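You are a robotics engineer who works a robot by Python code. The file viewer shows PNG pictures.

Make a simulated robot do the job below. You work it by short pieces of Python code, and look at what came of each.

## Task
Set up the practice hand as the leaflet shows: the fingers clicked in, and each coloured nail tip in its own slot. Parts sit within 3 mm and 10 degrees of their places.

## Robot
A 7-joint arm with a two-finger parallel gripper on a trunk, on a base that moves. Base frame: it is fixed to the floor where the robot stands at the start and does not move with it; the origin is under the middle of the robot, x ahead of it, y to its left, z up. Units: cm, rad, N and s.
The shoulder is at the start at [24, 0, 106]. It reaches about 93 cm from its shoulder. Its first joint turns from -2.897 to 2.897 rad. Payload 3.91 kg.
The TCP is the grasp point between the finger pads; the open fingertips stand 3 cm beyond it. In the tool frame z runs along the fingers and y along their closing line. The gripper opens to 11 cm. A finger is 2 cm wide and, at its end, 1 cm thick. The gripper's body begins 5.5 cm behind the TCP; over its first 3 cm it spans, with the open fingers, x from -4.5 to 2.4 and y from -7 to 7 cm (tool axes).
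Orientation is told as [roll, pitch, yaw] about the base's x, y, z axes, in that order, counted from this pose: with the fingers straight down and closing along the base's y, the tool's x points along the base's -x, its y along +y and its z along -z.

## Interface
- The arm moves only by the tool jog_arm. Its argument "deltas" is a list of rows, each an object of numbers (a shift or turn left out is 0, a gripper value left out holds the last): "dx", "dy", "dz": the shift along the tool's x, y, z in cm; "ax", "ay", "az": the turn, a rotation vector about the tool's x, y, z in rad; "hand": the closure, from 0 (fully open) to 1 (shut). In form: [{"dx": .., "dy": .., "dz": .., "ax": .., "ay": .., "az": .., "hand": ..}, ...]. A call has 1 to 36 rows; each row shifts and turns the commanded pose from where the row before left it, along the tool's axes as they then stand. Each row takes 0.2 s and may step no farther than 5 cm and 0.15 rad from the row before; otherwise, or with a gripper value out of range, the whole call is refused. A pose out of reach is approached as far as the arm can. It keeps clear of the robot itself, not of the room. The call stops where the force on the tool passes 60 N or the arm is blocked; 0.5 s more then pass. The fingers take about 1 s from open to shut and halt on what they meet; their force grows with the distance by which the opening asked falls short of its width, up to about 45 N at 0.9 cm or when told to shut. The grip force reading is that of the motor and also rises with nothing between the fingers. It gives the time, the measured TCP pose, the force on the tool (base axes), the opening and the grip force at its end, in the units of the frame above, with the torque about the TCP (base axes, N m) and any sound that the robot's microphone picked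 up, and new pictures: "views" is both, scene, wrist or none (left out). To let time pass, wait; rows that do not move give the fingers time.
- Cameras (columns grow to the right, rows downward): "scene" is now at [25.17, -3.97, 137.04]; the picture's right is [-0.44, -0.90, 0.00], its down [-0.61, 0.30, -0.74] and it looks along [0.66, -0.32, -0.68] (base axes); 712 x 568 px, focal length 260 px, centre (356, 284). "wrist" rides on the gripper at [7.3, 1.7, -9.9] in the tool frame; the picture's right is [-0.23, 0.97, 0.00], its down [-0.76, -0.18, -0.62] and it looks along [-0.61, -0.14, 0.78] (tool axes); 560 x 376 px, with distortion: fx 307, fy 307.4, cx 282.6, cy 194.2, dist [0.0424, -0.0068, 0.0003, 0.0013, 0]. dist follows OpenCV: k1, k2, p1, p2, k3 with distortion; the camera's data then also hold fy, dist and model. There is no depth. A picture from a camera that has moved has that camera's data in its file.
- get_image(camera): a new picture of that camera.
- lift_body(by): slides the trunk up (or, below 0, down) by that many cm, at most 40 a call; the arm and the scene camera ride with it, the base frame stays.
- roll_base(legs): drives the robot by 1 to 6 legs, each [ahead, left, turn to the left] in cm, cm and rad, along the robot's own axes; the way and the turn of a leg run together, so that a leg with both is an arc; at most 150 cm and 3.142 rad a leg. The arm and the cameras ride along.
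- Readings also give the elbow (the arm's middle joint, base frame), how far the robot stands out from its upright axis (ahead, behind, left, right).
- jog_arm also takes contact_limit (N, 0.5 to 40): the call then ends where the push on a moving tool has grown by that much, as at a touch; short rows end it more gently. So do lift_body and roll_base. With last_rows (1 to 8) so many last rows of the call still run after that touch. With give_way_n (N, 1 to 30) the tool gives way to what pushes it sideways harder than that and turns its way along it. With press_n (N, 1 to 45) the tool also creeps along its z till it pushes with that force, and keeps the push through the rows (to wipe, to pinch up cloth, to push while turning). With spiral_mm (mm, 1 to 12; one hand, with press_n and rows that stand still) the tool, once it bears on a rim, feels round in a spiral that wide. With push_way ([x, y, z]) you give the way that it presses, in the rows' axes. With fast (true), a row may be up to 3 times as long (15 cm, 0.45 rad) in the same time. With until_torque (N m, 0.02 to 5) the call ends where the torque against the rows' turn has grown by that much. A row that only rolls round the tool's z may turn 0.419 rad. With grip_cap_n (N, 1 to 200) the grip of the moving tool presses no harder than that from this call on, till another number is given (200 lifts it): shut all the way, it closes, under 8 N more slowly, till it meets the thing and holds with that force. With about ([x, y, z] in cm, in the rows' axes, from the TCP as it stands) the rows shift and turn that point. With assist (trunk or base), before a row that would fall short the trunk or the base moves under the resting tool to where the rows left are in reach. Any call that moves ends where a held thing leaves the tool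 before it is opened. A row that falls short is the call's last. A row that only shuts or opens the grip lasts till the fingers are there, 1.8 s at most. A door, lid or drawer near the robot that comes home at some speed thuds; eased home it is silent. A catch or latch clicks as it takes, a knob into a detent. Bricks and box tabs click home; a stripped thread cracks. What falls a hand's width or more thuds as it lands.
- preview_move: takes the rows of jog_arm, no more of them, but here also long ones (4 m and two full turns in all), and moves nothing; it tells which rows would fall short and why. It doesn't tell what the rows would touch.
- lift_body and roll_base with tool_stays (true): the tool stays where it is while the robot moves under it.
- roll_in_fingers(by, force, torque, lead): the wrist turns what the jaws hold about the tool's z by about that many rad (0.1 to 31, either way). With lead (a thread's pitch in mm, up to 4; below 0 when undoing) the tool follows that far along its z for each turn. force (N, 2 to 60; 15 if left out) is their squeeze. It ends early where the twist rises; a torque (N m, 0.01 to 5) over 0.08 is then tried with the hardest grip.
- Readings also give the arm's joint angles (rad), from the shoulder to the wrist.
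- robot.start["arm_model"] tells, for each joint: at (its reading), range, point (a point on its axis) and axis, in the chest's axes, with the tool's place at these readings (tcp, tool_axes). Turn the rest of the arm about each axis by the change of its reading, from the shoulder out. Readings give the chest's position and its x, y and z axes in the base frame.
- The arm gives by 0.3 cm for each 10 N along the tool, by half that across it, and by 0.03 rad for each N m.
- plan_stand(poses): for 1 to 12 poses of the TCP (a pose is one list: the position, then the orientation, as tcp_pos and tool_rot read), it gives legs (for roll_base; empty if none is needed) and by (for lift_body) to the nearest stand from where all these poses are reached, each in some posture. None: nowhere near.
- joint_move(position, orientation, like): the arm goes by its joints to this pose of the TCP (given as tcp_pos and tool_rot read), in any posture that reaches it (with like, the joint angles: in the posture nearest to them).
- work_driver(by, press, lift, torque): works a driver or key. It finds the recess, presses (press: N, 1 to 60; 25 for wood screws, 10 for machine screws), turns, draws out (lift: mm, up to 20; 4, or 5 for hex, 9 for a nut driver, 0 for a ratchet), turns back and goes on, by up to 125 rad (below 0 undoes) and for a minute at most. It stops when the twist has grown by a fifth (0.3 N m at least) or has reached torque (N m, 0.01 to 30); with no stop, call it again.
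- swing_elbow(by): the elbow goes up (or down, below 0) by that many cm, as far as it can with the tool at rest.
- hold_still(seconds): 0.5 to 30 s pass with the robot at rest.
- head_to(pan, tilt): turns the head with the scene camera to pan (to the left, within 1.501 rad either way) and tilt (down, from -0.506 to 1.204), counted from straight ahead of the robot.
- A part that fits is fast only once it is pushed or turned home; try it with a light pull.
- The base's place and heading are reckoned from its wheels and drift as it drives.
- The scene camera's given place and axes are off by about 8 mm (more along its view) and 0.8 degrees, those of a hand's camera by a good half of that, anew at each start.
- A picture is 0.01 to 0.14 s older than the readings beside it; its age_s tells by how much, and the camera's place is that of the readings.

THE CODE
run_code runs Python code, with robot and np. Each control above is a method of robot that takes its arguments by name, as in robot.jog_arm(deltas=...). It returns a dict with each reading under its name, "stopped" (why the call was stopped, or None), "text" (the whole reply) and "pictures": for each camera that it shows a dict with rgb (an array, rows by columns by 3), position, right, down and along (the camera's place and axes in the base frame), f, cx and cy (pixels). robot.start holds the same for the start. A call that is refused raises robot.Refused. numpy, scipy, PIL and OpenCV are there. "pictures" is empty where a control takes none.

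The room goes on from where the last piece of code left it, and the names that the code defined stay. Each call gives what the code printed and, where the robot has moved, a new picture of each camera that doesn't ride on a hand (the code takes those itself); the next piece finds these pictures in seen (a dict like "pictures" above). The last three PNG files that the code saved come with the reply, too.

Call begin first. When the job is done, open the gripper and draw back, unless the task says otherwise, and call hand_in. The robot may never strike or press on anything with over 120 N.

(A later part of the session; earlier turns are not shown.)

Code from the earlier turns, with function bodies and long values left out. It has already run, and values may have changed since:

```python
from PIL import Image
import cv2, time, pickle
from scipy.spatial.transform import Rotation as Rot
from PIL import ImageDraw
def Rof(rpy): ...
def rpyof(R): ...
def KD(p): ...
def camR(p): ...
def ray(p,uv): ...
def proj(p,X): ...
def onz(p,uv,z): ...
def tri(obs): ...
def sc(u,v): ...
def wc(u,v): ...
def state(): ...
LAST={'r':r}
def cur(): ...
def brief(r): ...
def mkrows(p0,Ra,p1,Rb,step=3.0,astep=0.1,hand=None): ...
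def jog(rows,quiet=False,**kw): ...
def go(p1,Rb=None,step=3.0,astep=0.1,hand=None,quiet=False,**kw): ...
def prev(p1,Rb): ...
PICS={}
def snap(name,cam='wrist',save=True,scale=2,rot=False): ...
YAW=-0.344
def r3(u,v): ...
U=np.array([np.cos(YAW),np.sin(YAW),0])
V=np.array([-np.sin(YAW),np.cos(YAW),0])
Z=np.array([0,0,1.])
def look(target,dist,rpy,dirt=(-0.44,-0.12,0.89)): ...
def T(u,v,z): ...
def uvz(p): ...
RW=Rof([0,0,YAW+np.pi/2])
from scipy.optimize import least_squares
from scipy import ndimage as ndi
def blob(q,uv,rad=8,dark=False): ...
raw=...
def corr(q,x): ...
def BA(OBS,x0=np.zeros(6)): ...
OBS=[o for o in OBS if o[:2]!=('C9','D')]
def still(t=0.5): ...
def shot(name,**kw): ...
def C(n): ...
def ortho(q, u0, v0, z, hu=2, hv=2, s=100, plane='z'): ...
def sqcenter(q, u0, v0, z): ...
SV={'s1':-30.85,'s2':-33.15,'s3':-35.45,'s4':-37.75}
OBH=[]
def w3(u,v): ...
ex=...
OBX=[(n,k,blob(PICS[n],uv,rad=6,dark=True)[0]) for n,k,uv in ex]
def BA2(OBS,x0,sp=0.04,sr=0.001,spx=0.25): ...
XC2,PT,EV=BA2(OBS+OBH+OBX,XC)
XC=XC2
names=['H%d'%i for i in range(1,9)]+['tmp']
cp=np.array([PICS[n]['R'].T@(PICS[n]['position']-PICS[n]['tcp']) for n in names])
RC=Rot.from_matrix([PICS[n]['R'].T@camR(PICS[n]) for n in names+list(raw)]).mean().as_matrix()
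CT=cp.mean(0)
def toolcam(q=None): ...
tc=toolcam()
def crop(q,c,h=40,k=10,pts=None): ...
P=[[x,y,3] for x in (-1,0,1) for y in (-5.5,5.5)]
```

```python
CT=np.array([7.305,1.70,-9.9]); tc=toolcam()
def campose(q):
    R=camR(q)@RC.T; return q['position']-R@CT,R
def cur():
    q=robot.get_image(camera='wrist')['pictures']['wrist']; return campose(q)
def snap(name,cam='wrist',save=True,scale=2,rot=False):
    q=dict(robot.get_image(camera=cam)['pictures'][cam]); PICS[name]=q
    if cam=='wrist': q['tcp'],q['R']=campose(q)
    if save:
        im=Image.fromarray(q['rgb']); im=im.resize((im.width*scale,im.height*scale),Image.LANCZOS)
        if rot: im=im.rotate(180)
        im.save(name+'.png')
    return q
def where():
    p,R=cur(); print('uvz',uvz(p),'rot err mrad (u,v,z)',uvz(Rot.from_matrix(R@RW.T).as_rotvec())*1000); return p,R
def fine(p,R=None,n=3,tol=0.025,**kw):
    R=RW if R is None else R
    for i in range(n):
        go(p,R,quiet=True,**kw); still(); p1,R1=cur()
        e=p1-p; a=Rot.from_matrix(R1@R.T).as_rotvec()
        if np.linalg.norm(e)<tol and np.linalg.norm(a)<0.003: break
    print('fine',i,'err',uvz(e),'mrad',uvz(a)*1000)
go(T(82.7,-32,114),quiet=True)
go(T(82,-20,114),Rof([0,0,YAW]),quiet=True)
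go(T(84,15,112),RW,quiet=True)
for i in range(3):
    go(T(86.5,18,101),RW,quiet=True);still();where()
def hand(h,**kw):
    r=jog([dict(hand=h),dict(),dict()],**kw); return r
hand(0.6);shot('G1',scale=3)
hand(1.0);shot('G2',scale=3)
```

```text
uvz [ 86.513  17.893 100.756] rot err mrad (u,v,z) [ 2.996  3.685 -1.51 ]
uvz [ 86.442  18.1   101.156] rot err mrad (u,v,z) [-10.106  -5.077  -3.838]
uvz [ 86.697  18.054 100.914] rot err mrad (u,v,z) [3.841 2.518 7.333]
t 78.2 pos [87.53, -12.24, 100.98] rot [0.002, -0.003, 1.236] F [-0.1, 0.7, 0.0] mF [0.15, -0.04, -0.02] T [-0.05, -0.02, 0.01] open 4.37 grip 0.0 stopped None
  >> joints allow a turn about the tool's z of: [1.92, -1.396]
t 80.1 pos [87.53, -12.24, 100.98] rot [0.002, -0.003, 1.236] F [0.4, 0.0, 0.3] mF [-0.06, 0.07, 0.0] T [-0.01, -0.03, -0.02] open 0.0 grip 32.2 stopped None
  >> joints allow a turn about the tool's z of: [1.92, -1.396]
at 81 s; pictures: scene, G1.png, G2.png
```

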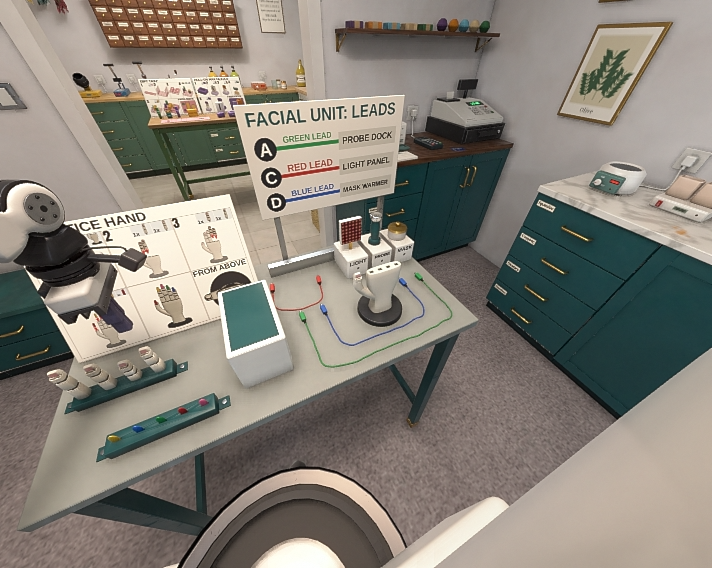

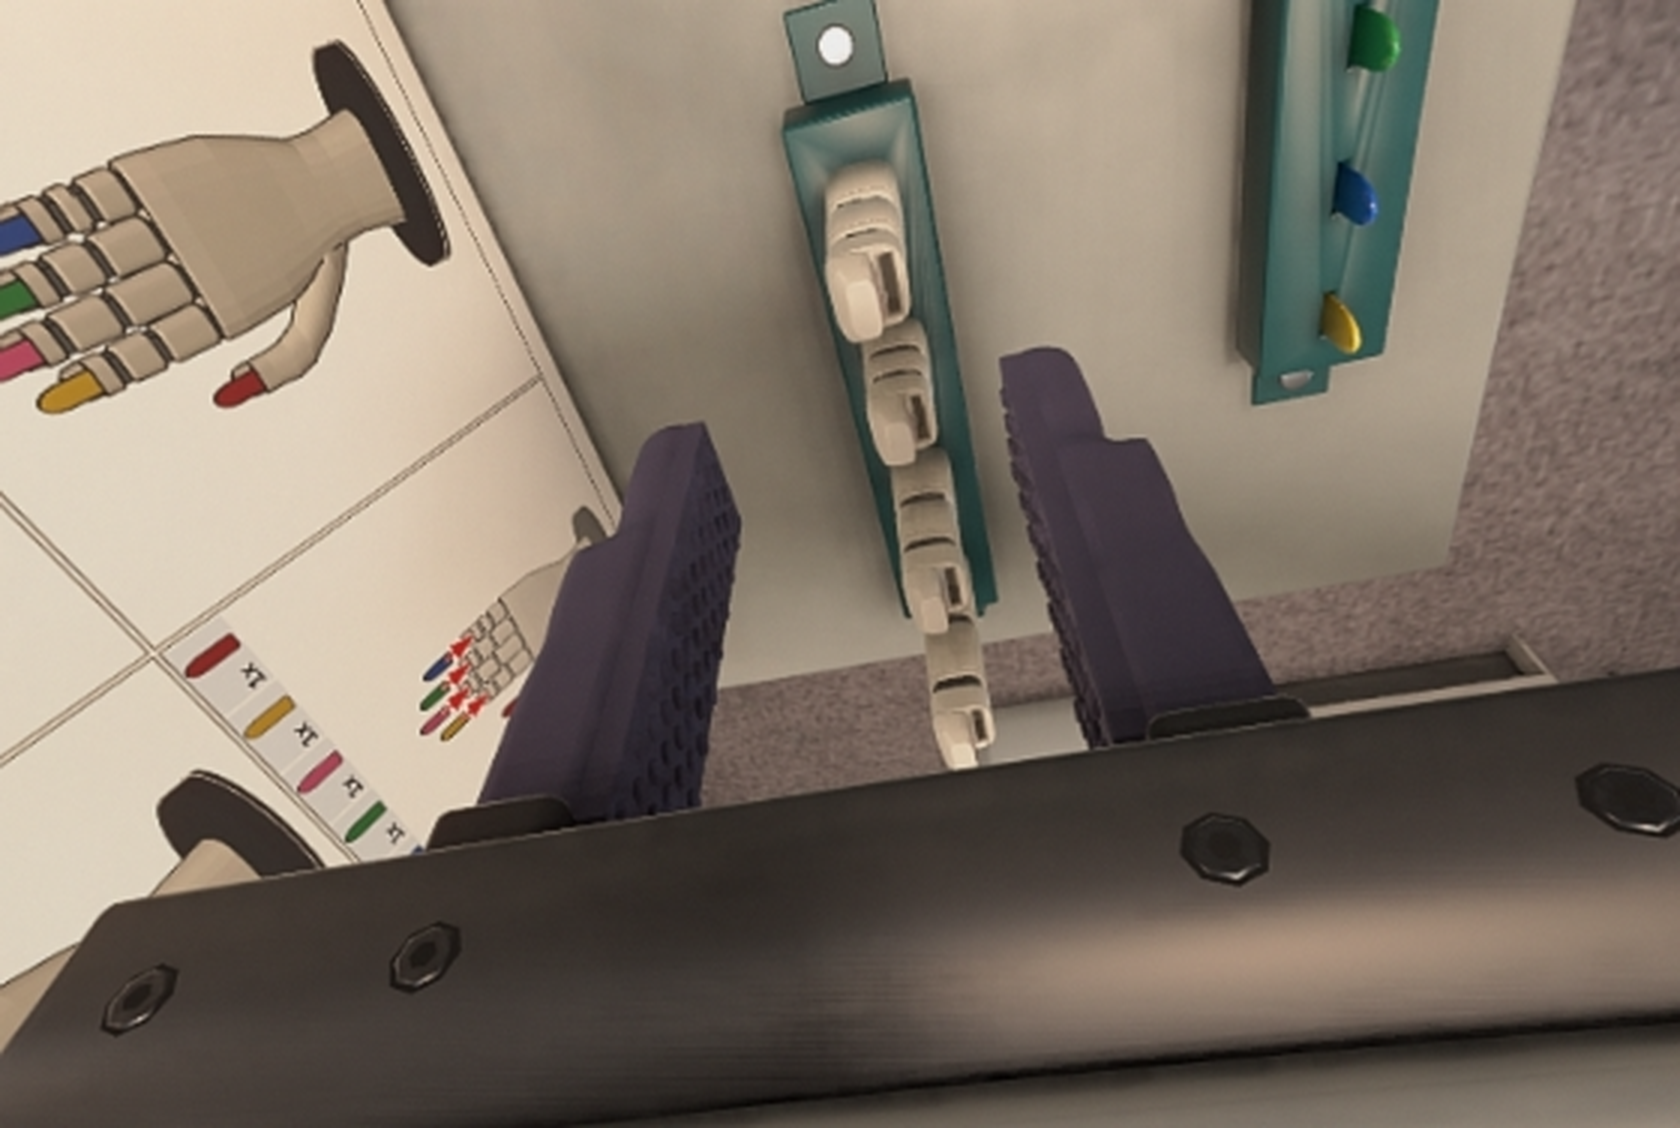

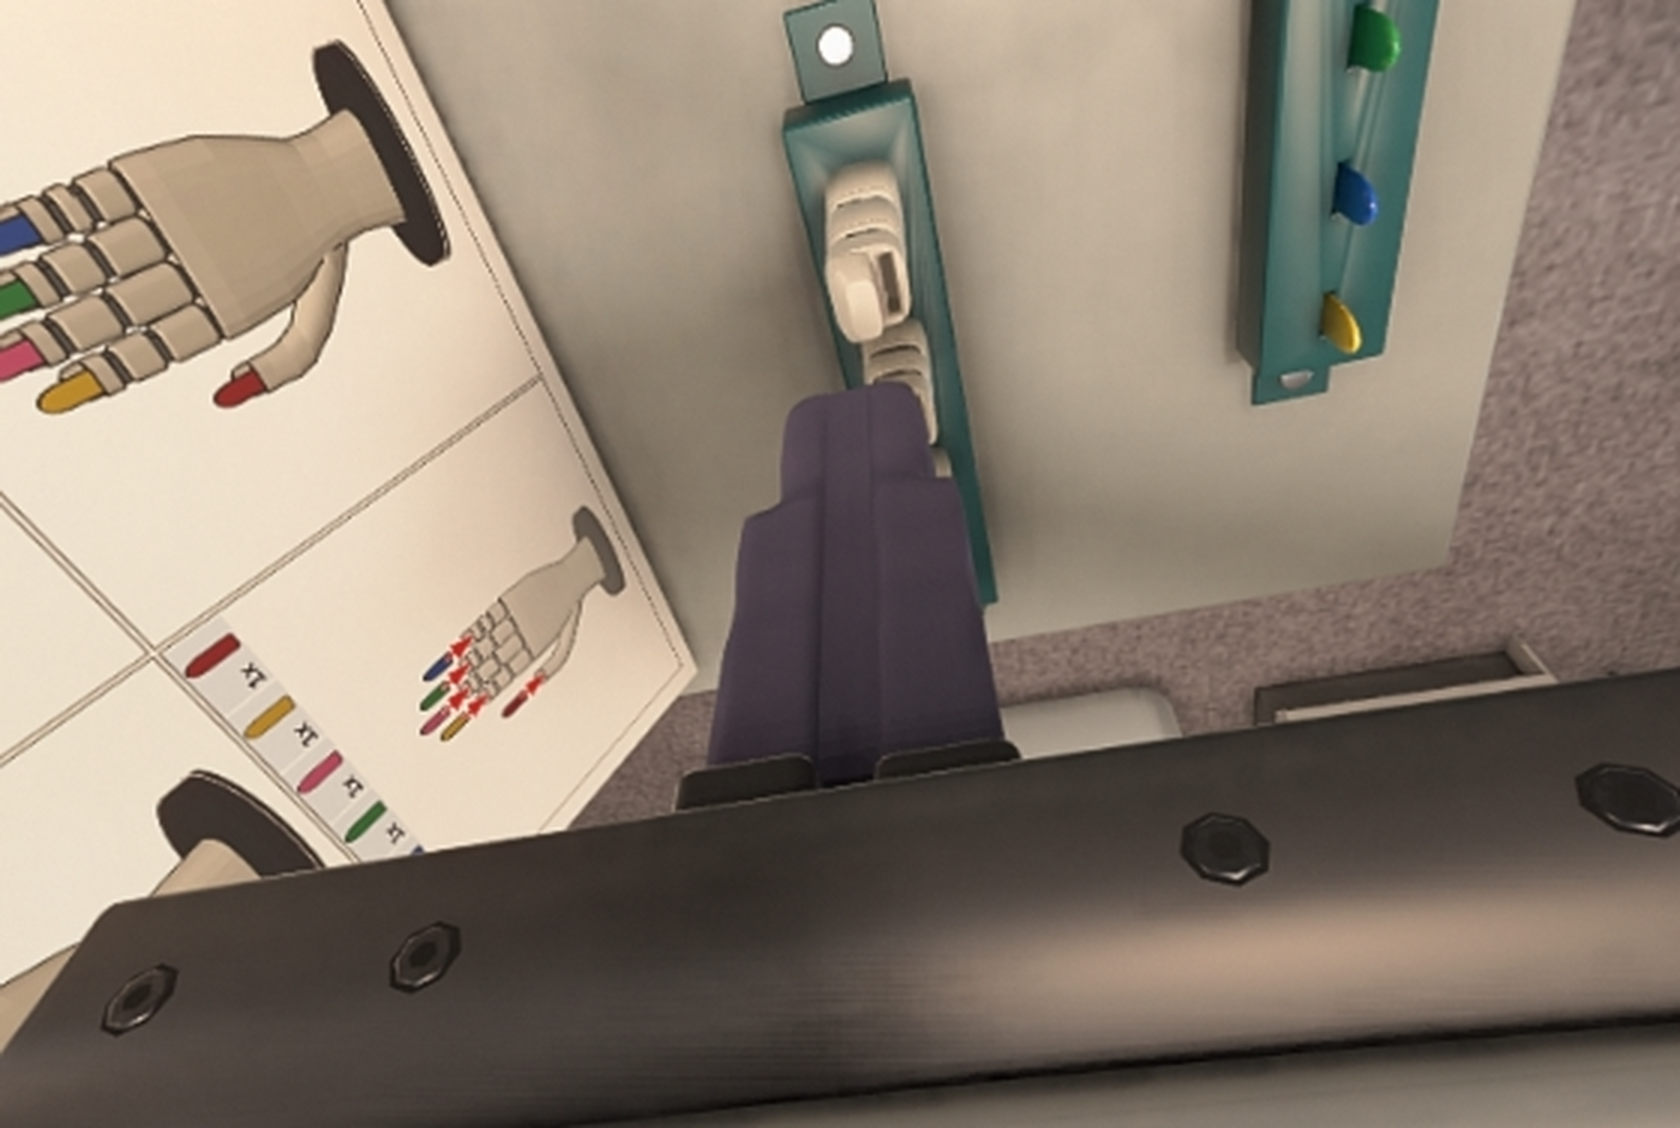

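```python
hand(0.6,quiet=True)
def step(du=0,dv=0,dz=0,rot=(0,0,0),n=1,R=None,pad=0,**kw):
    R=RW if R is None else R
    s=R.T@T(du,dv,dz)/n; a=R.T@T(*rot)/n
    return jog([dict(dx=s[0],dy=s[1],dz=s[2],ax=a[0],ay=a[1],az=a[2])]*n+[{}]*pad,**kw)
p0,Ra=cur();cmd=np.zeros(3)
for d in [(.1,0,0)]*3+[(-.1,0,0)]*3+[(0,.1,0)]*3+[(0,-.1,0)]*3+[(0,0,.1)]*3+[(0,0,-.1)]*3+[(0,0,1),(0,0,-1),(0,0,1),(0,0,-1),(0,0,-1),(0,0,1)]:
    step(*d,quiet=True);r=still();cmd+=d;p,R=cur()
    print(cmd,uvz(p-p0),'err',uvz(p-p0)-cmd,uvz(Rot.from_matrix(R@Ra.T).as_rotvec())*1000,uvz(np.array(r['tcp_pos'])-p),r['trunk travel left (down, up)'])
```

```text
[0.1 0.  0. ] [-0.009 -0.001  0.062] err [-0.109 -0.001  0.062] [ 0.177 -0.185  0.158] [-0.043  0.007  0.015] [-57.6, 10.7]
[0.2 0.  0. ] [ 0.089 -0.029 -0.032] err [-0.111 -0.029 -0.032] [-2.01  -1.673 -0.809] [0.019 0.092 0.058] [-57.6, 10.7]
[0.3 0.  0. ] [ 0.292 -0.099 -0.105] err [-0.008 -0.099 -0.105] [-0.935 -1.184 -2.105] [0.038 0.018 0.071] [-57.6, 10.7]
[0.2 0.  0. ] [ 0.234 -0.153 -0.065] err [ 0.034 -0.153 -0.065] [-0.755 -0.369 -1.251] [-0.031  0.07   0.081] [-57.6, 10.7]
[0.1 0.  0. ] [-0.004 -0.103 -0.003] err [-0.104 -0.103 -0.003] [-0.266  0.607 -1.218] [-0.109  0.012  0.029] [-57.6, 10.7]
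[0. 0. 0.] [-0.108 -0.067  0.051] err [-0.108 -0.067  0.051] [-1.864 -2.629 -2.68 ] [-0.076  0.026 -0.154] [-57.6, 10.7]
[0.  0.1 0. ] [-0.077 -0.037 -0.034] err [-0.077 -0.137 -0.034] [-0.674 -0.671 -0.111] [0.111 0.01  0.09 ] [-57.6, 10.7]
[0.  0.2 0. ] [ 0.03   0.007 -0.029] err [ 0.03  -0.193 -0.029] [-1.772 -2.559 -1.996] [-0.193  0.16   0.165] [-57.6, 10.7]
[0.  0.3 0. ] [-0.049  0.233  0.004] err [-0.049 -0.067  0.004] [-1.213 -1.754 -1.64 ] [-0.074 -0.03   0.032] [-57.6, 10.7]
[0.  0.2 0. ] [0.054 0.065 0.097] err [ 0.054 -0.135  0.097] [ 0.847 -0.418 -0.953] [-0.111  0.014 -0.101] [-57.6, 10.7]
[0.  0.1 0. ] [0.051 0.073 0.096] err [ 0.051 -0.027  0.096] [ 0.749 -0.413 -0.932] [-0.107  0.005 -0.1  ] [-57.6, 10.7]
[0. 0. 0.] [ 0.027 -0.015 -0.02 ] err [ 0.027 -0.015 -0.02 ] [-0.232 -0.882 -2.029] [-0.206  0.049  0.106] [-57.6, 10.7]
[0.  0.  0.1] [ 0.044 -0.053 -0.018] err [ 0.044 -0.053 -0.118] [-0.342 -2.717 -3.099] [-0.06  -0.013  0.044] [-57.6, 10.7]
[0.  0.  0.2] [-0.044 -0.061  0.153] err [-0.044 -0.061 -0.047] [-0.032 -2.139 -1.307] [-0.039  0.034 -0.057] [-57.6, 10.7]
[0.  0.  0.3] [-0.061 -0.068  0.367] err [-0.061 -0.068  0.067] [-1.113 -2.92  -0.912] [-0.002  0.017  0.01 ] [-57.6, 10.7]
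[0.  0.  0.2] [-0.141 -0.014  0.259] err [-0.141 -0.014  0.059] [-0.685 -2.571 -0.188] [-0.057  0.042  0.017] [-57.6, 10.7]
[0.  0.  0.1] [-0.072  0.019  0.157] err [-0.072  0.019  0.057] [ 0.426 -2.325 -0.896] [-0.124 -0.087 -0.101] [-57.6, 10.7]
[0. 0. 0.] [-0.047 -0.065 -0.1  ] err [-0.047 -0.065 -0.1  ] [-0.378 -1.461 -1.767] [-0.093  0.05   0.107] [-57.6, 10.7]
[0. 0. 1.] [-0.093 -0.021  0.742] err [-0.093 -0.021 -0.258] [-1.379 -1.404 -2.611] [-0.134  0.102  0.124] [-57.6, 10.7]
[0. 0. 0.] [-0.095 -0.022 -0.252] err [-0.095 -0.022 -0.252] [-0.64  -1.486 -1.882] [-0.072 -0.067  0.188] [-57.6, 10.7]
[0. 0. 1.] [-0.072  0.108  0.854] err [-0.072  0.108 -0.146] [-0.852 -0.464 -1.102] [-0.051 -0.053  0.022] [-57.6, 10.7]
[0. 0. 0.] [-0.176 -0.015 -0.022] err [-0.176 -0.015 -0.022] [-0.616 -1.82  -0.661] [0.044 0.066 0.028] [-57.6, 10.7]
[ 0.  0. -1.] [-0.11   0.004 -1.015] err [-0.11   0.004 -0.015] [-0.904 -0.836 -1.973] [ 0.003 -0.05   0.121] [-57.6, 10.7]
[0. 0. 0.] [-0.097 -0.055 -0.085] err [-0.097 -0.055 -0.085] [ 0.764  0.441 -1.855] [-0.104  0.092  0.071] [-57.6, 10.7]
at 106 s; pictures: scene
```

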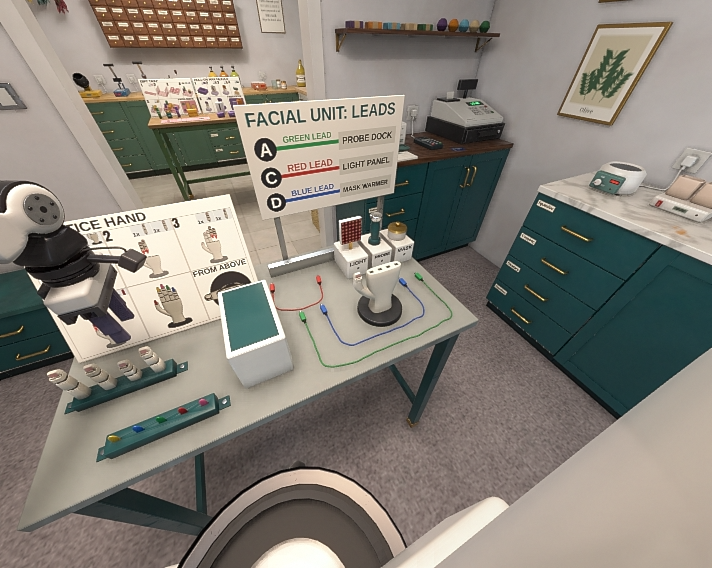

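```python
q0=shot('t0',save=False);cmd=np.zeros(3)
def gray(q): return cv2.cvtColor(q['rgb'],cv2.COLOR_RGB2GRAY)
pts=np.array([w3(835,45),w3(875,290),w3(945,590),w3(1375,40),w3(1345,325)],np.float32)
zs=[82.8,91,91,85.5,85.5]
X0=np.array([onz(C('t0'),a,z) for a,z in zip(pts,zs)])
for d in [(.05,0,0)]*4+[(-.05,0,0)]*4+[(0,.05,0)]*4+[(0,-.05,0)]*4+[(0,0,1),(0,0,-1),(0,0,-1),(0,0,1),(1,0,0),(-1,0,0),(-1,0,0),(1,0,0)]:
    step(*d,quiet=True);q=shot('t1',save=False);cmd+=d
    qq=dict(C('t0'));qq['position']=qq['position']+T(*cmd)
    g=proj(qq,X0).astype('f')
    p1,st,er=cv2.calcOpticalFlowPyrLK(gray(q0),gray(q),pts,g.copy(),winSize=(21,21),maxLevel=1,flags=cv2.OPTFLOW_USE_INITIAL_FLOW)
    e=np.array([uvz(X-onz(qq,a,z))[:2] for X,a,z in zip(X0,p1,zs)])
    print(cmd,'img err',e[0],e[1],e[3],'reported err',uvz(q['tcp']-q0['tcp'])-cmd)
```

```text
[0.05 0.   0.  ] img err [ 0.045 -0.039] [ 0.045 -0.048] [ 0.036 -0.045] reported err [ 0.063  0.093 -0.001]
[0.1 0.  0. ] img err [-0.006 -0.041] [-0.001 -0.05 ] [-0.016 -0.043] reported err [0.013 0.093 0.009]
[0.15 0.   0.  ] img err [ 0.033 -0.088] [ 0.025 -0.099] [ 0.034 -0.095] reported err [ 0.042 -0.053  0.025]
[0.2 0.  0. ] img err [ 0.11  -0.046] [ 0.12  -0.054] [ 0.117 -0.043] reported err [0.03  0.118 0.021]
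[0.15 0.   0.  ] img err [ 0.16  -0.042] [ 0.162 -0.052] [ 0.169 -0.048] reported err [0.071 0.115 0.021]
[0.1 0.  0. ] img err [ 0.119 -0.004] [ 0.131 -0.009] [ 0.125 -0.003] reported err [ 0.021  0.045 -0.016]
[0.05 0.   0.  ] img err [0.083 0.058] [0.091 0.081] [0.032 0.072] reported err [0.141 0.123 0.089]
[0. 0. 0.] img err [ 0.098 -0.031] [ 0.094 -0.011] [ 0.04  -0.021] reported err [ 0.12  -0.065  0.091]
[0.   0.05 0.  ] img err [ 0.088 -0.101] [ 0.091 -0.102] [ 0.087 -0.102] reported err [ 0.154 -0.063  0.057]
[0.  0.1 0. ] img err [ 0.043 -0.015] [ 0.036 -0.015] [ 0.043 -0.021] reported err [-0.025  0.094  0.139]
[0.   0.15 0.  ] img err [ 0.054 -0.034] [ 0.053 -0.049] [ 0.066 -0.034] reported err [-0.023  0.068 -0.256]
[0.  0.2 0. ] img err [0.095 0.008] [ 0.1   -0.001] [ 0.115 -0.001] reported err [0.107 0.166 0.017]
[0.   0.15 0.  ] img err [ 0.056 -0.037] [ 0.053 -0.05 ] [ 0.07  -0.037] reported err [0.068 0.055 0.022]
[0.  0.1 0. ] img err [ 0.138 -0.027] [ 0.148 -0.051] [ 0.157 -0.033] reported err [ 0.228  0.108 -0.021]
[0.   0.05 0.  ] img err [ 0.099 -0.065] [ 0.092 -0.088] [ 0.116 -0.074] reported err [ 0.01  -0.096  0.002]
[0. 0. 0.] img err [ 0.187 -0.057] [ 0.184 -0.083] [ 0.215 -0.076] reported err [ 0.123 -0.003  0.073]
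[0. 0. 1.] img err [ 0.196 -0.016] [0.188 0.014] [0.131 0.001] reported err [0.057 0.017 0.105]
[0. 0. 0.] img err [ 0.176 -0.084] [ 0.18 -0.1 ] [ 0.189 -0.087] reported err [ 0.046 -0.078 -0.061]
[ 0.  0. -1.] img err [ 0.165 -0.053] [ 0.176 -0.078] [ 0.151 -0.054] reported err [ 0.037 -0.012  0.033]
[0. 0. 0.] img err [ 0.18  -0.058] [ 0.185 -0.111] [ 0.254 -0.077] reported err [ 0.015  0.11  -0.041]
[1. 0. 0.] img err [ 0.13  -0.044] [ 0.143 -0.069] [ 0.204 -0.053] reported err [ 0.188  0.077 -0.136]
[0. 0. 0.] img err [0.101 0.063] [0.099 0.073] [0.086 0.065] reported err [0.111 0.178 0.066]
[-1.  0.  0.] img err [ 0.082 -0.012] [ 0.09  -0.022] [0.043 0.003] reported err [-0.044  0.061  0.114]
[0. 0. 0.] img err [0.114 0.055] [0.117 0.067] [0.078 0.064] reported err [0.098 0.139 0.076]
at 130 s; pictures: scene
```

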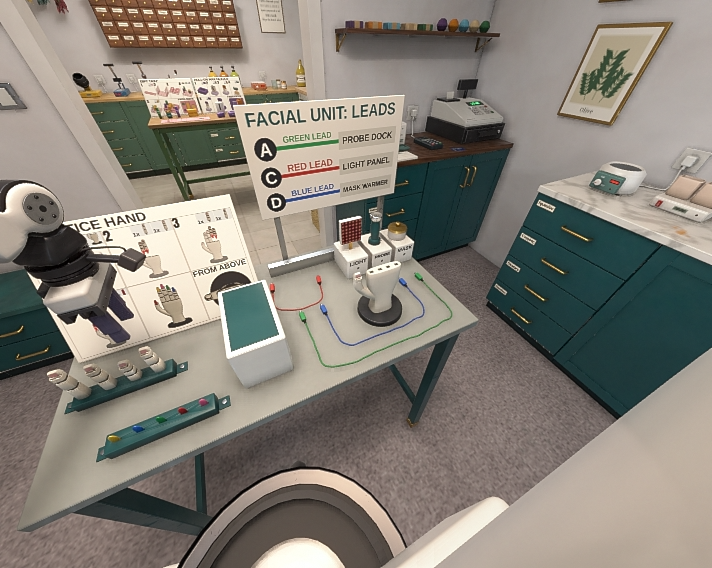

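```python
ob={'A':[('F1',r3(573,689)),('C1',wc(746,289)),('C2',wc(790,323)),('C3',wc(616,386)),('G1',w3(980,726))],
'B':[('F1',r3(769,705)),('C1',wc(635,284)),('C2',wc(694,251)),('C3',wc(595,270)),('G1',w3(954,587))],
'C':[('F1',r3(948,735)),('C1',wc(536,277)),('C2',wc(590,168)),('C3',wc(565,131)),('G1',w3(920,418))],
'D':[('F1',r3(1122,656)),('C1',wc(433,309)),('C2',wc(481,112)),('G1',w3(890,281)),('C4',wc(486,280))]}
for k,o in ob.items():
    X,e=tri([(C(n),c) for n,c in o]);print(k,uvz(X),e)
tp={'A':[('F1',r3(566,634)),('C1',wc(753,317)),('C3',wc(603,408))],'B':[('F1',r3(764,652)),('C1',wc(638,312)),('C3',wc(579,288)),('G1',w3(934,616))],'C':[('F1',r3(944,686)),('C1',wc(536,302)),('C3',wc(548,145)),('G1',w3(899,446))],'D':[('F1',r3(1120,606)),('C1',wc(433,335)),('C2',wc(468,141)),('G1',w3(863,311))]}
for k,o in tp.items():
    X,e=tri([(C(n),c) for n,c in o]);print(k,'top',uvz(X),e)
Image.fromarray(ortho(C('F1'),85.6,25.1,88.5,6,9,80,'u')).save('o.png')
for uv,y in [((1001,358),2.185),((703,422),-2.185),((741,521),-2.185),((846,390),0)]:
    o,d=ray(tc,w3(*uv)); print(o+d*(y-o[1])/d[1], onz(tc,w3(*uv),2.35))
```

```text
A [85.974 31.66  92.211] [0.096 0.141 0.034 0.135 0.062]
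B [85.948 27.309 90.918] [0.071 0.121 0.035 0.069 0.04 ]
C [86.05  22.926 89.026] [0.074 0.087 0.091 0.101 0.056]
D [85.995 18.523 90.903] [0.128 0.159 0.064 0.068 0.089]
A top [86.628 31.689 93.279] [0.076 0.098 0.12 ]
B top [86.581 27.27  92.038] [0.08  0.097 0.05  0.033]
C top [86.641 22.919 90.208] [0.111 0.128 0.058 0.066]
D top [86.638 18.504 91.969] [0.094 0.136 0.055 0.068]
[1.605 2.185 1.228] [1.05  2.262 2.35 ]
[ 1.12  -2.185  2.194] [ 1.043 -2.231  2.35 ]
[-0.759 -2.185  2.259] [-0.818 -2.212  2.35 ]
[1.132 0.    2.224] [ 1.07  -0.014  2.35 ]
at 130 s; pictures: o.png
```

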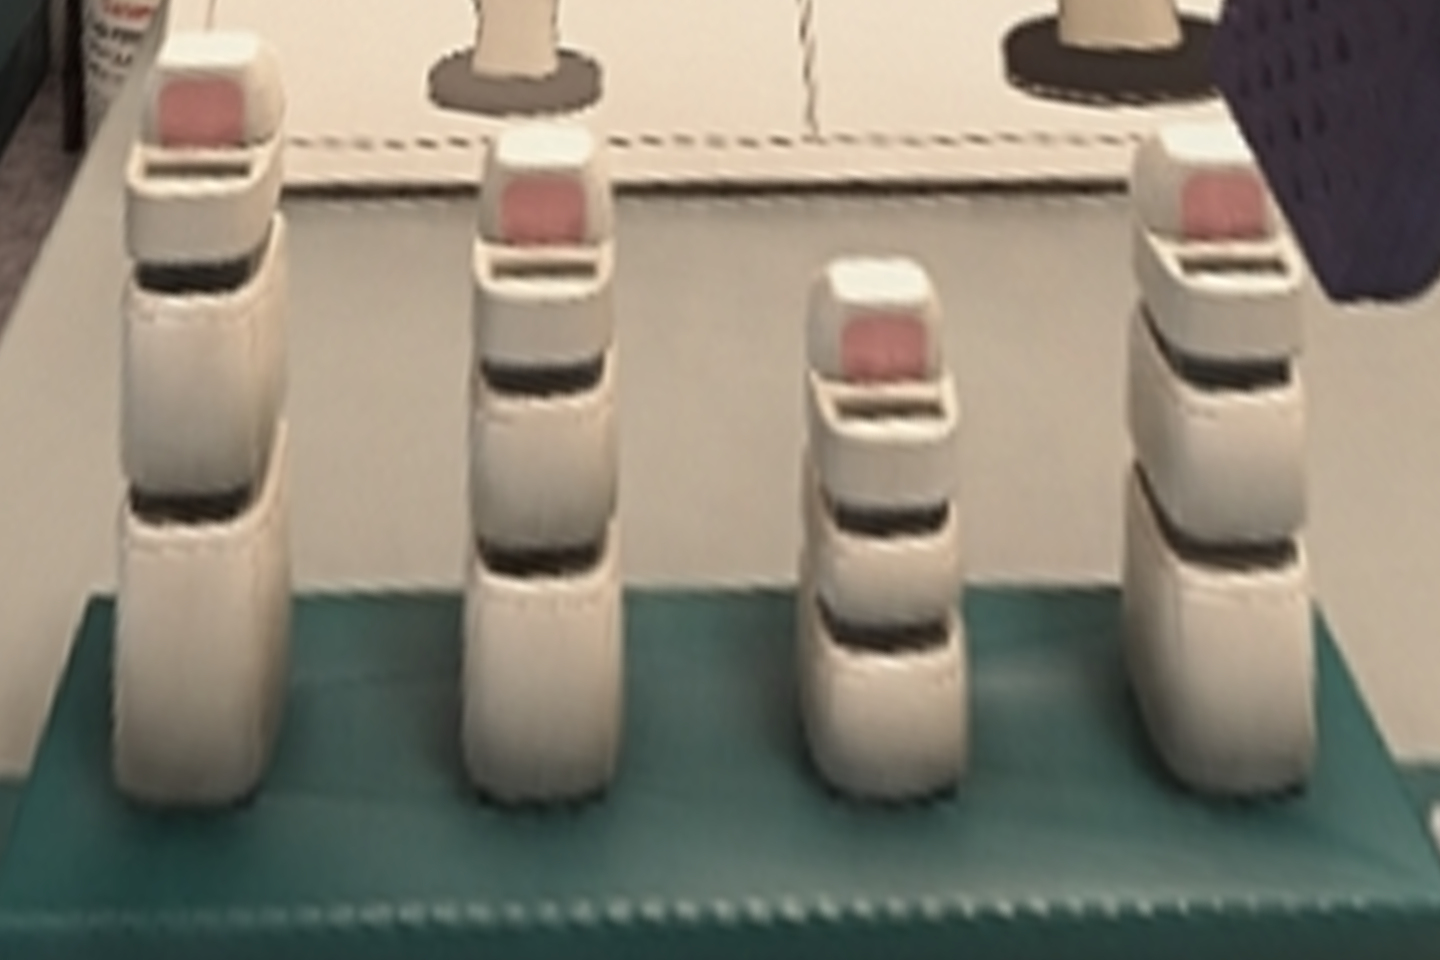

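```python
YW=YAW+0.005
RW=Rof([0,0,YW+np.pi/2])
class Cm: p=None;R=None;n=0
def sync(reset=False,cap=4):
    still(); p,R=cur()
    if reset or Cm.p is None: Cm.n=0
    Cm.n=min(Cm.n+1,cap); g=1/Cm.n
    if Cm.n==1: Cm.p,Cm.R=p,R
    else:
        Cm.p=Cm.p+g*(p-Cm.p); Cm.R=Rot.from_rotvec(g*Rot.from_matrix(R@Cm.R.T).as_rotvec()).as_matrix()@Cm.R
    return p,R
def mv(p1,Rb=None,step=3.0,astep=0.1,hand=None,dosync=True,quiet=True,pad=0,**kw):
    Rb=Cm.R if Rb is None else Rb; p1=np.array(p1,float)
    r=jog(mkrows(Cm.p,Cm.R,p1,Rb,step,astep,hand)+[{}]*pad,quiet=quiet,**kw)
    bad=bool(r['stopped']) or 'out of reach' in r['text']
    if 'out of reach' in r['text'] and quiet: brief(r)
    Cm.p,Cm.R=p1,Rb
    if bad: sync(True)
    elif dosync: sync()
    return r
def rel(du=0,dv=0,dz=0,**kw): return mv(Cm.p+T(du,dv,dz),**kw)
def show():
    p,R=cur(); r=LAST['r']
    print('cmd',uvz(Cm.p),'meas',uvz(p),'mrad',uvz(Rot.from_matrix(R@RW.T).as_rotvec())*1000,'F',uvz(np.array(r.get('mean force') or r['wrist_force'])),'T',uvz(np.array(r['torque'])),'open',r['opening'],r['finger_force'])
sync(True)
FP={'D':(86.48,18.52),'C':(86.45,22.92),'B':(86.42,27.32),'A':(86.39,31.72)}
u,v=FP['D']
for z in (99,97.5,96,95.5):
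    mv(T(u,v,z),RW,hand=0.66);show()
q=snap('P1',save=False)
print('slot',uvz(onz(C('P1'),proj(C('P1'),T(86,v,90.9))[0],90.9)))
Image.fromarray(np.hstack([crop(q,(290,130),100,4),ortho(C('P1'),u,v,90.9,2,2,200)])).save('o.png')
```

```text
cmd [86.459 18.467 99.169] meas [86.438 18.414 99.338] mrad [4.129 1.351 1.546] F [-0.115  0.352 -0.2  ] T [ 0.006  0.013 -0.01 ] open 3.7 0.0
cmd [86.503 18.534 97.524] meas [86.549 18.561 97.573] mrad [3.607 2.388 2.203] F [-0.261 -0.221  0.29 ] T [0.   0.   0.01] open 3.7 0.1
cmd [86.475 18.526 95.944] meas [86.458 18.543 95.778] mrad [3.151 3.134 1.13 ] F [-0.053  0.119 -0.12 ] T [-0.031 -0.032  0.03 ] open 3.7 0.2
cmd [86.467 18.517 95.522] meas [86.429 18.507 95.586] mrad [5.4   1.939 0.894] F [ 0.26  -0.045  0.18 ] T [0.006 0.013 0.01 ] open 3.7 0.2
slot [86.   18.52 90.9 ]
at 136 s; pictures: scene, o.png
```

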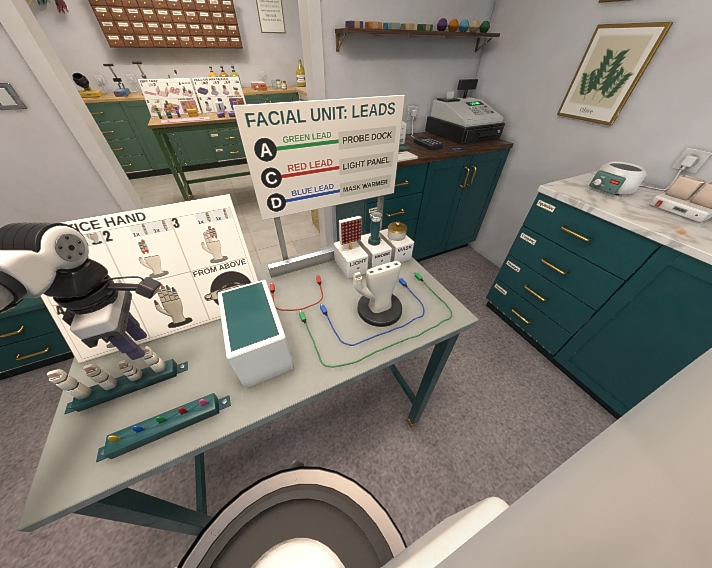

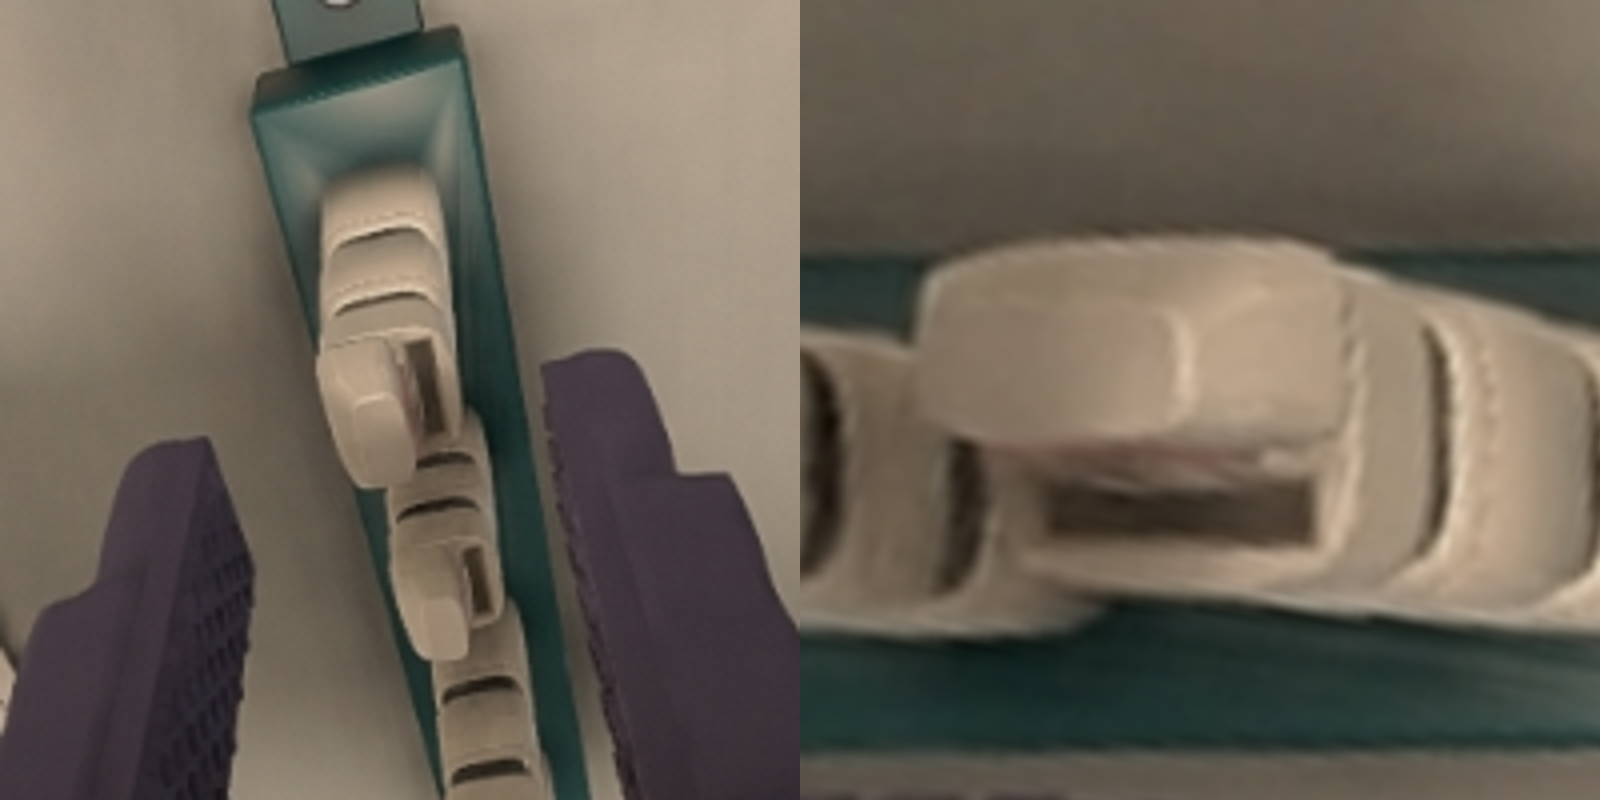

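```python
def sync(reset=False,cap=4):
    still(); p,R=cur()
    if reset or Cm.p is None: Cm.n=0
    Cm.n=min(Cm.n+1,cap); g=1/Cm.n
    if Cm.n==1: Cm.p,Cm.R=p,R
    else:
        Cm.p=Cm.p+g*(p-Cm.p); Cm.R=Rot.from_rotvec(0.4*g*Rot.from_matrix(R@Cm.R.T).as_rotvec()).as_matrix()@Cm.R
    return p,R
for z in (92,90,89.05):
    mv(T(u-0.04,v+0.03,z),RW,step=1,contact_limit=5);show()
q=snap('P2',scale=3)
```

```text
cmd [86.465 18.51  91.952] meas [86.539 18.391 91.808] mrad [ 1.089  0.041 -4.002] F [-0.088  0.245  0.13 ] T [-0.019 -0.007  0.   ] open 3.7 0.1
cmd [86.455 18.535 89.966] meas [86.502 18.49  89.863] mrad [ 1.341 -1.611 -4.4  ] F [ 0.172 -0.183  0.09 ] T [ 0.013 -0.006  0.02 ] open 3.7 0.0
cmd [86.46  18.541 89.051] meas [86.521 18.513 89.052] mrad [ 1.002 -2.967 -3.496] F [-0.324  0.192  0.02 ] T [-0.028 -0.01  -0.01 ] open 3.7 0.0
at 141 s; pictures: scene, P2.png
```

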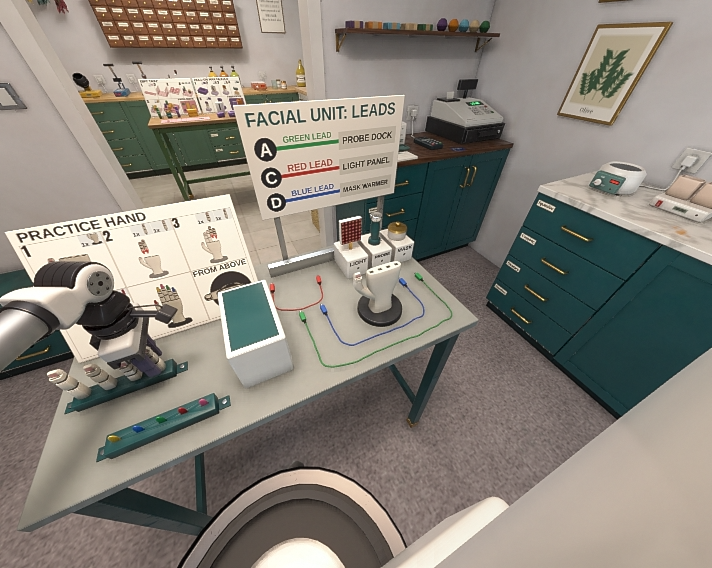

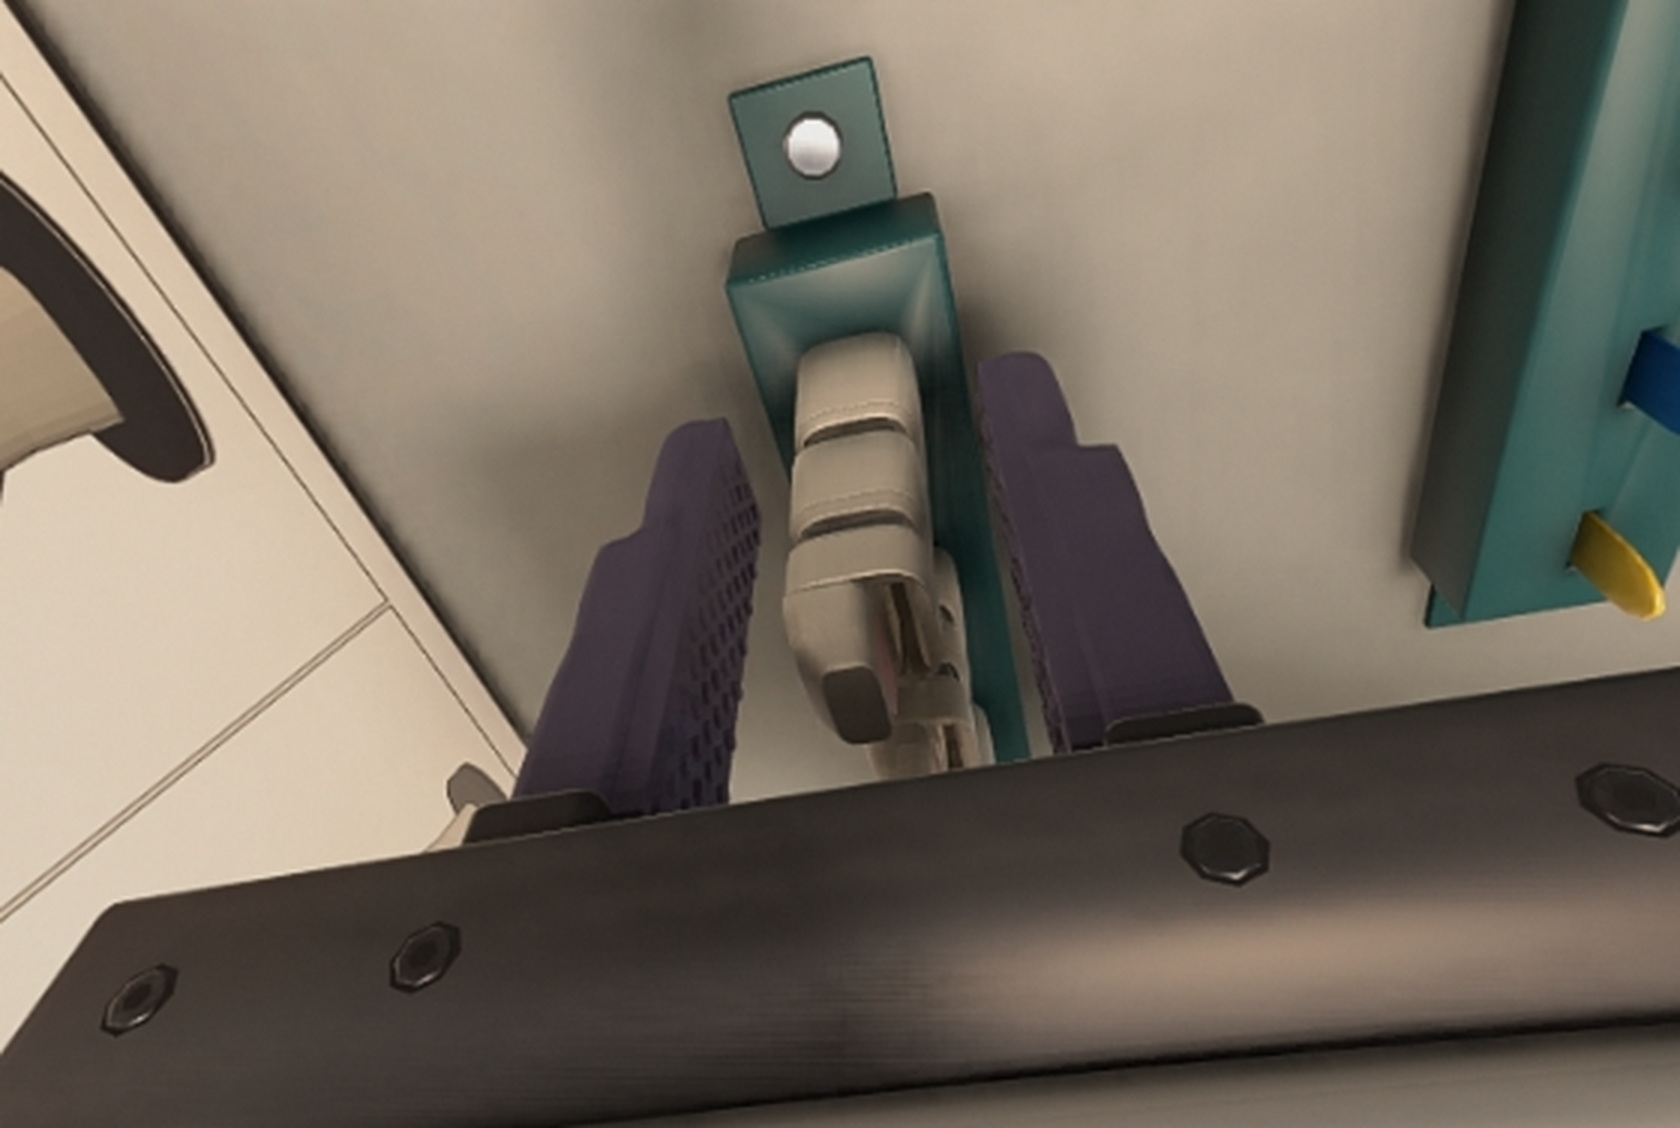

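```python
print('screw',uvz(onz(C('P2'),blob(PICS['P2'],w3(813,146),rad=14)[0],82.8)), onz(tc,blob(PICS['P2'],w3(813,146),rad=14)[0],6.25))
r=jog([dict(hand=1.0),{},{},{}],grip_cap_n=15);still();show()
r=jog([dict(hand=1.0),{},{},{}],grip_cap_n=200);still();show()
q=snap('P3',scale=3)
print(onz(tc,blob(q,w3(813,146),rad=14)[0],6.25))
```

```text
screw [86.552 15.03  82.8  ] [ 3.49  -0.007  6.25 ]
t 143.6 pos [87.74, -11.59, 89.04] rot [0.001, 0.005, 1.229] F [0.2, 0.3, -0.4] mF [0.0, 0.09, 0.04] T [0.04, -0.01, 0.01] open 1.74 grip 12.4 stopped None
  >> joints allow a turn about the tool's z of: [1.745, -4.189]
cmd [86.46  18.541 89.051] meas [86.431 18.584 88.934] mrad [-4.846  0.338 -3.413] F [ 0.051 -0.173 -0.1  ] T [-0.053 -0.03  -0.02 ] open 1.74 12.9
t 144.9 pos [87.74, -11.59, 89.04] rot [0.001, 0.005, 1.229] F [-0.2, -0.6, -0.3] mF [-0.05, -0.49, 0.05] T [-0.01, -0.01, -0.02] open 1.67 grip 45.2 stopped None
  >> joints allow a turn about the tool's z of: [1.745, -4.189]
cmd [86.46  18.541 89.051] meas [86.431 18.584 88.934] mrad [-4.836  0.309 -3.381] F [-0.03   0.085 -0.01 ] T [ 0.048 -0.015  0.   ] open 1.67 45.3
[ 3.465 -0.01   6.25 ]
at 145 s; pictures: scene, P3.png
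```

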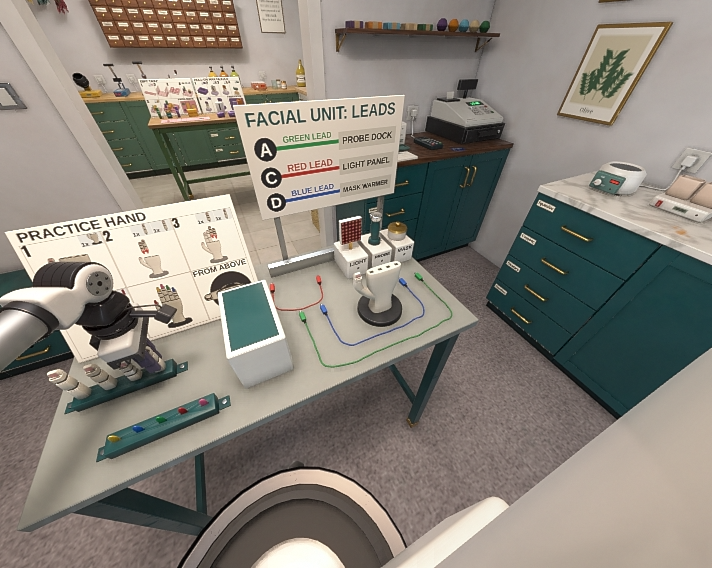

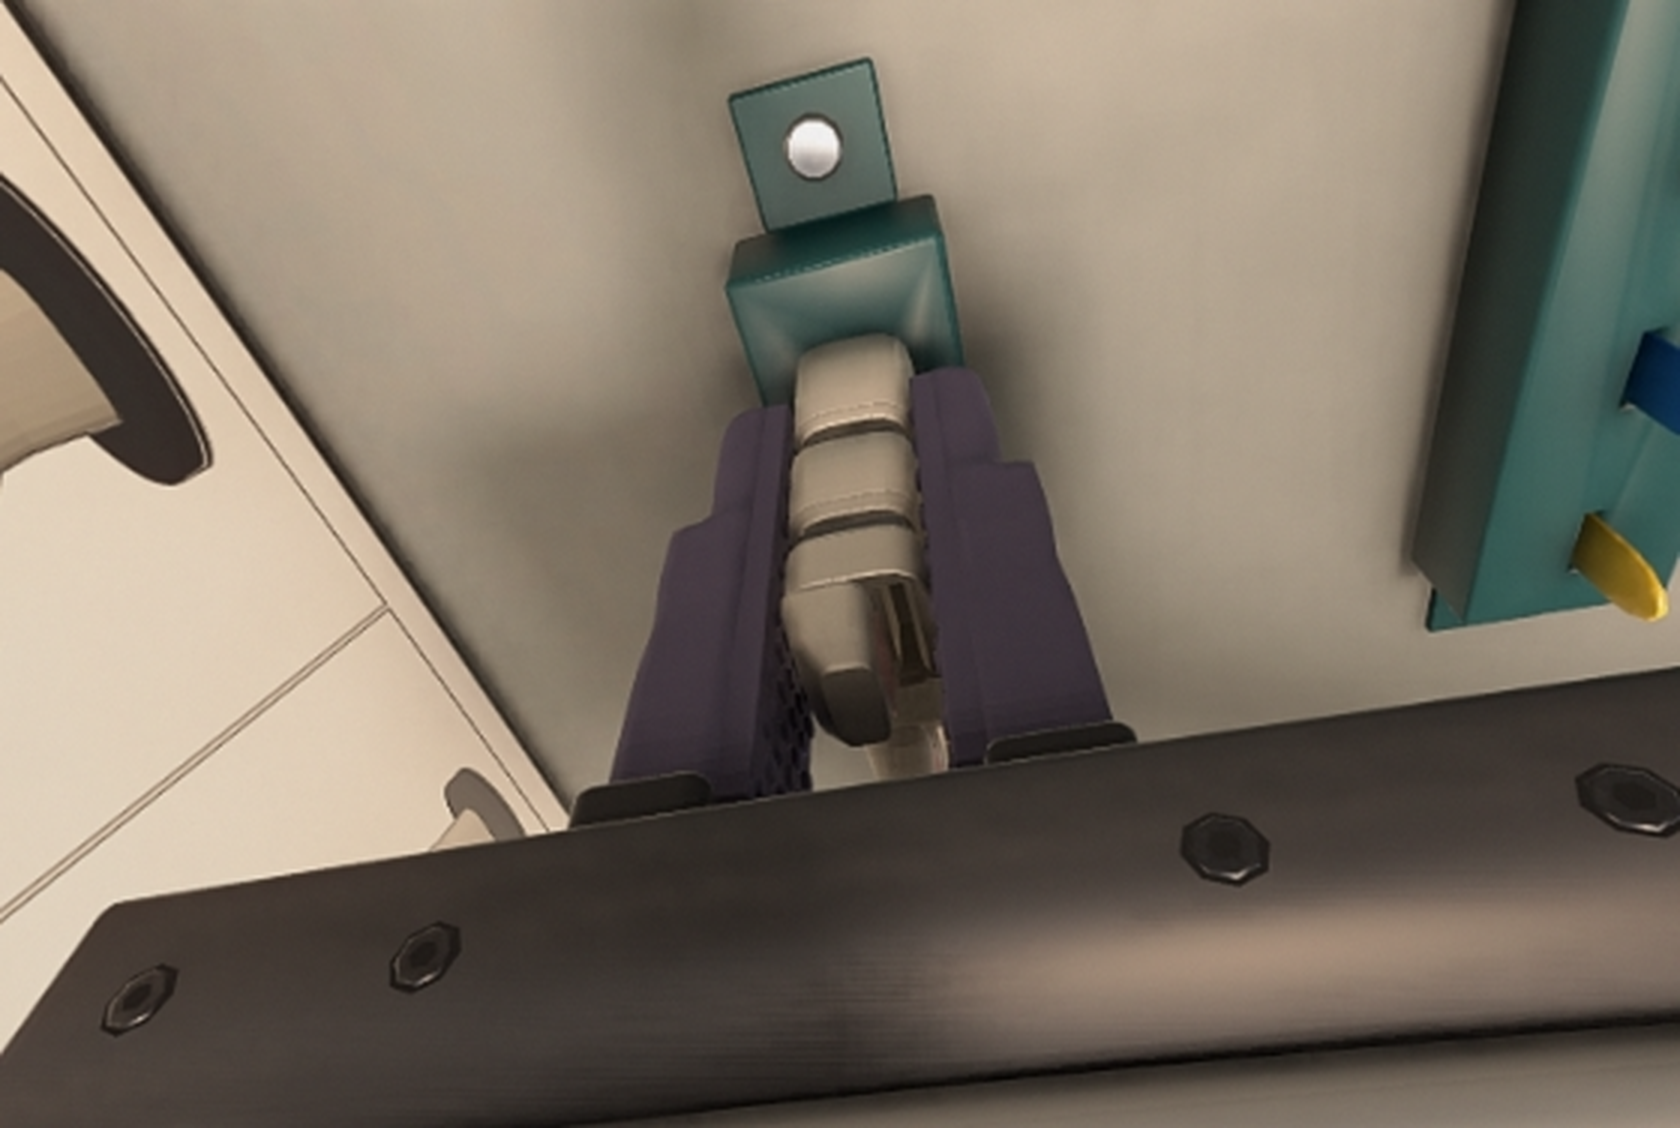

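```python
rel(dz=0.6,step=0.3,contact_limit=15);show()
rel(dz=2.4,step=0.6,contact_limit=15);show()
rel(dz=4,step=1,contact_limit=15);show()
q=snap('P4',scale=3)
s=snap('S1','scene',save=False)
Image.fromarray(np.hstack([crop(s,proj(s,T(86.5,18.5,91))[0],50,8),ortho(C('P4'),u,v,84.5,2,2,200)])).save('o.png')
```

```text
cmd [86.454 18.548 89.671] meas [86.436 18.571 89.733] mrad [-6.731 -1.196 -3.857] F [-0.013 -0.408 -0.18 ] T [ 0.016 -0.015 -0.01 ] open 1.67 44.9
cmd [86.433 18.528 92.031] meas [86.369 18.467 91.909] mrad [-5.659 -0.137 -3.531] F [ 0.516 -0.283 -0.31 ] T [0.   0.   0.02] open 1.67 44.6
cmd [86.392 18.524 96.04 ] meas [86.269 18.511 96.069] mrad [-5.484  0.682 -3.144] F [-0.042 -0.121 -0.19 ] T [0.038 0.013 0.04 ] open 1.67 44.6
at 151 s; pictures: scene, P4.png, o.png
```

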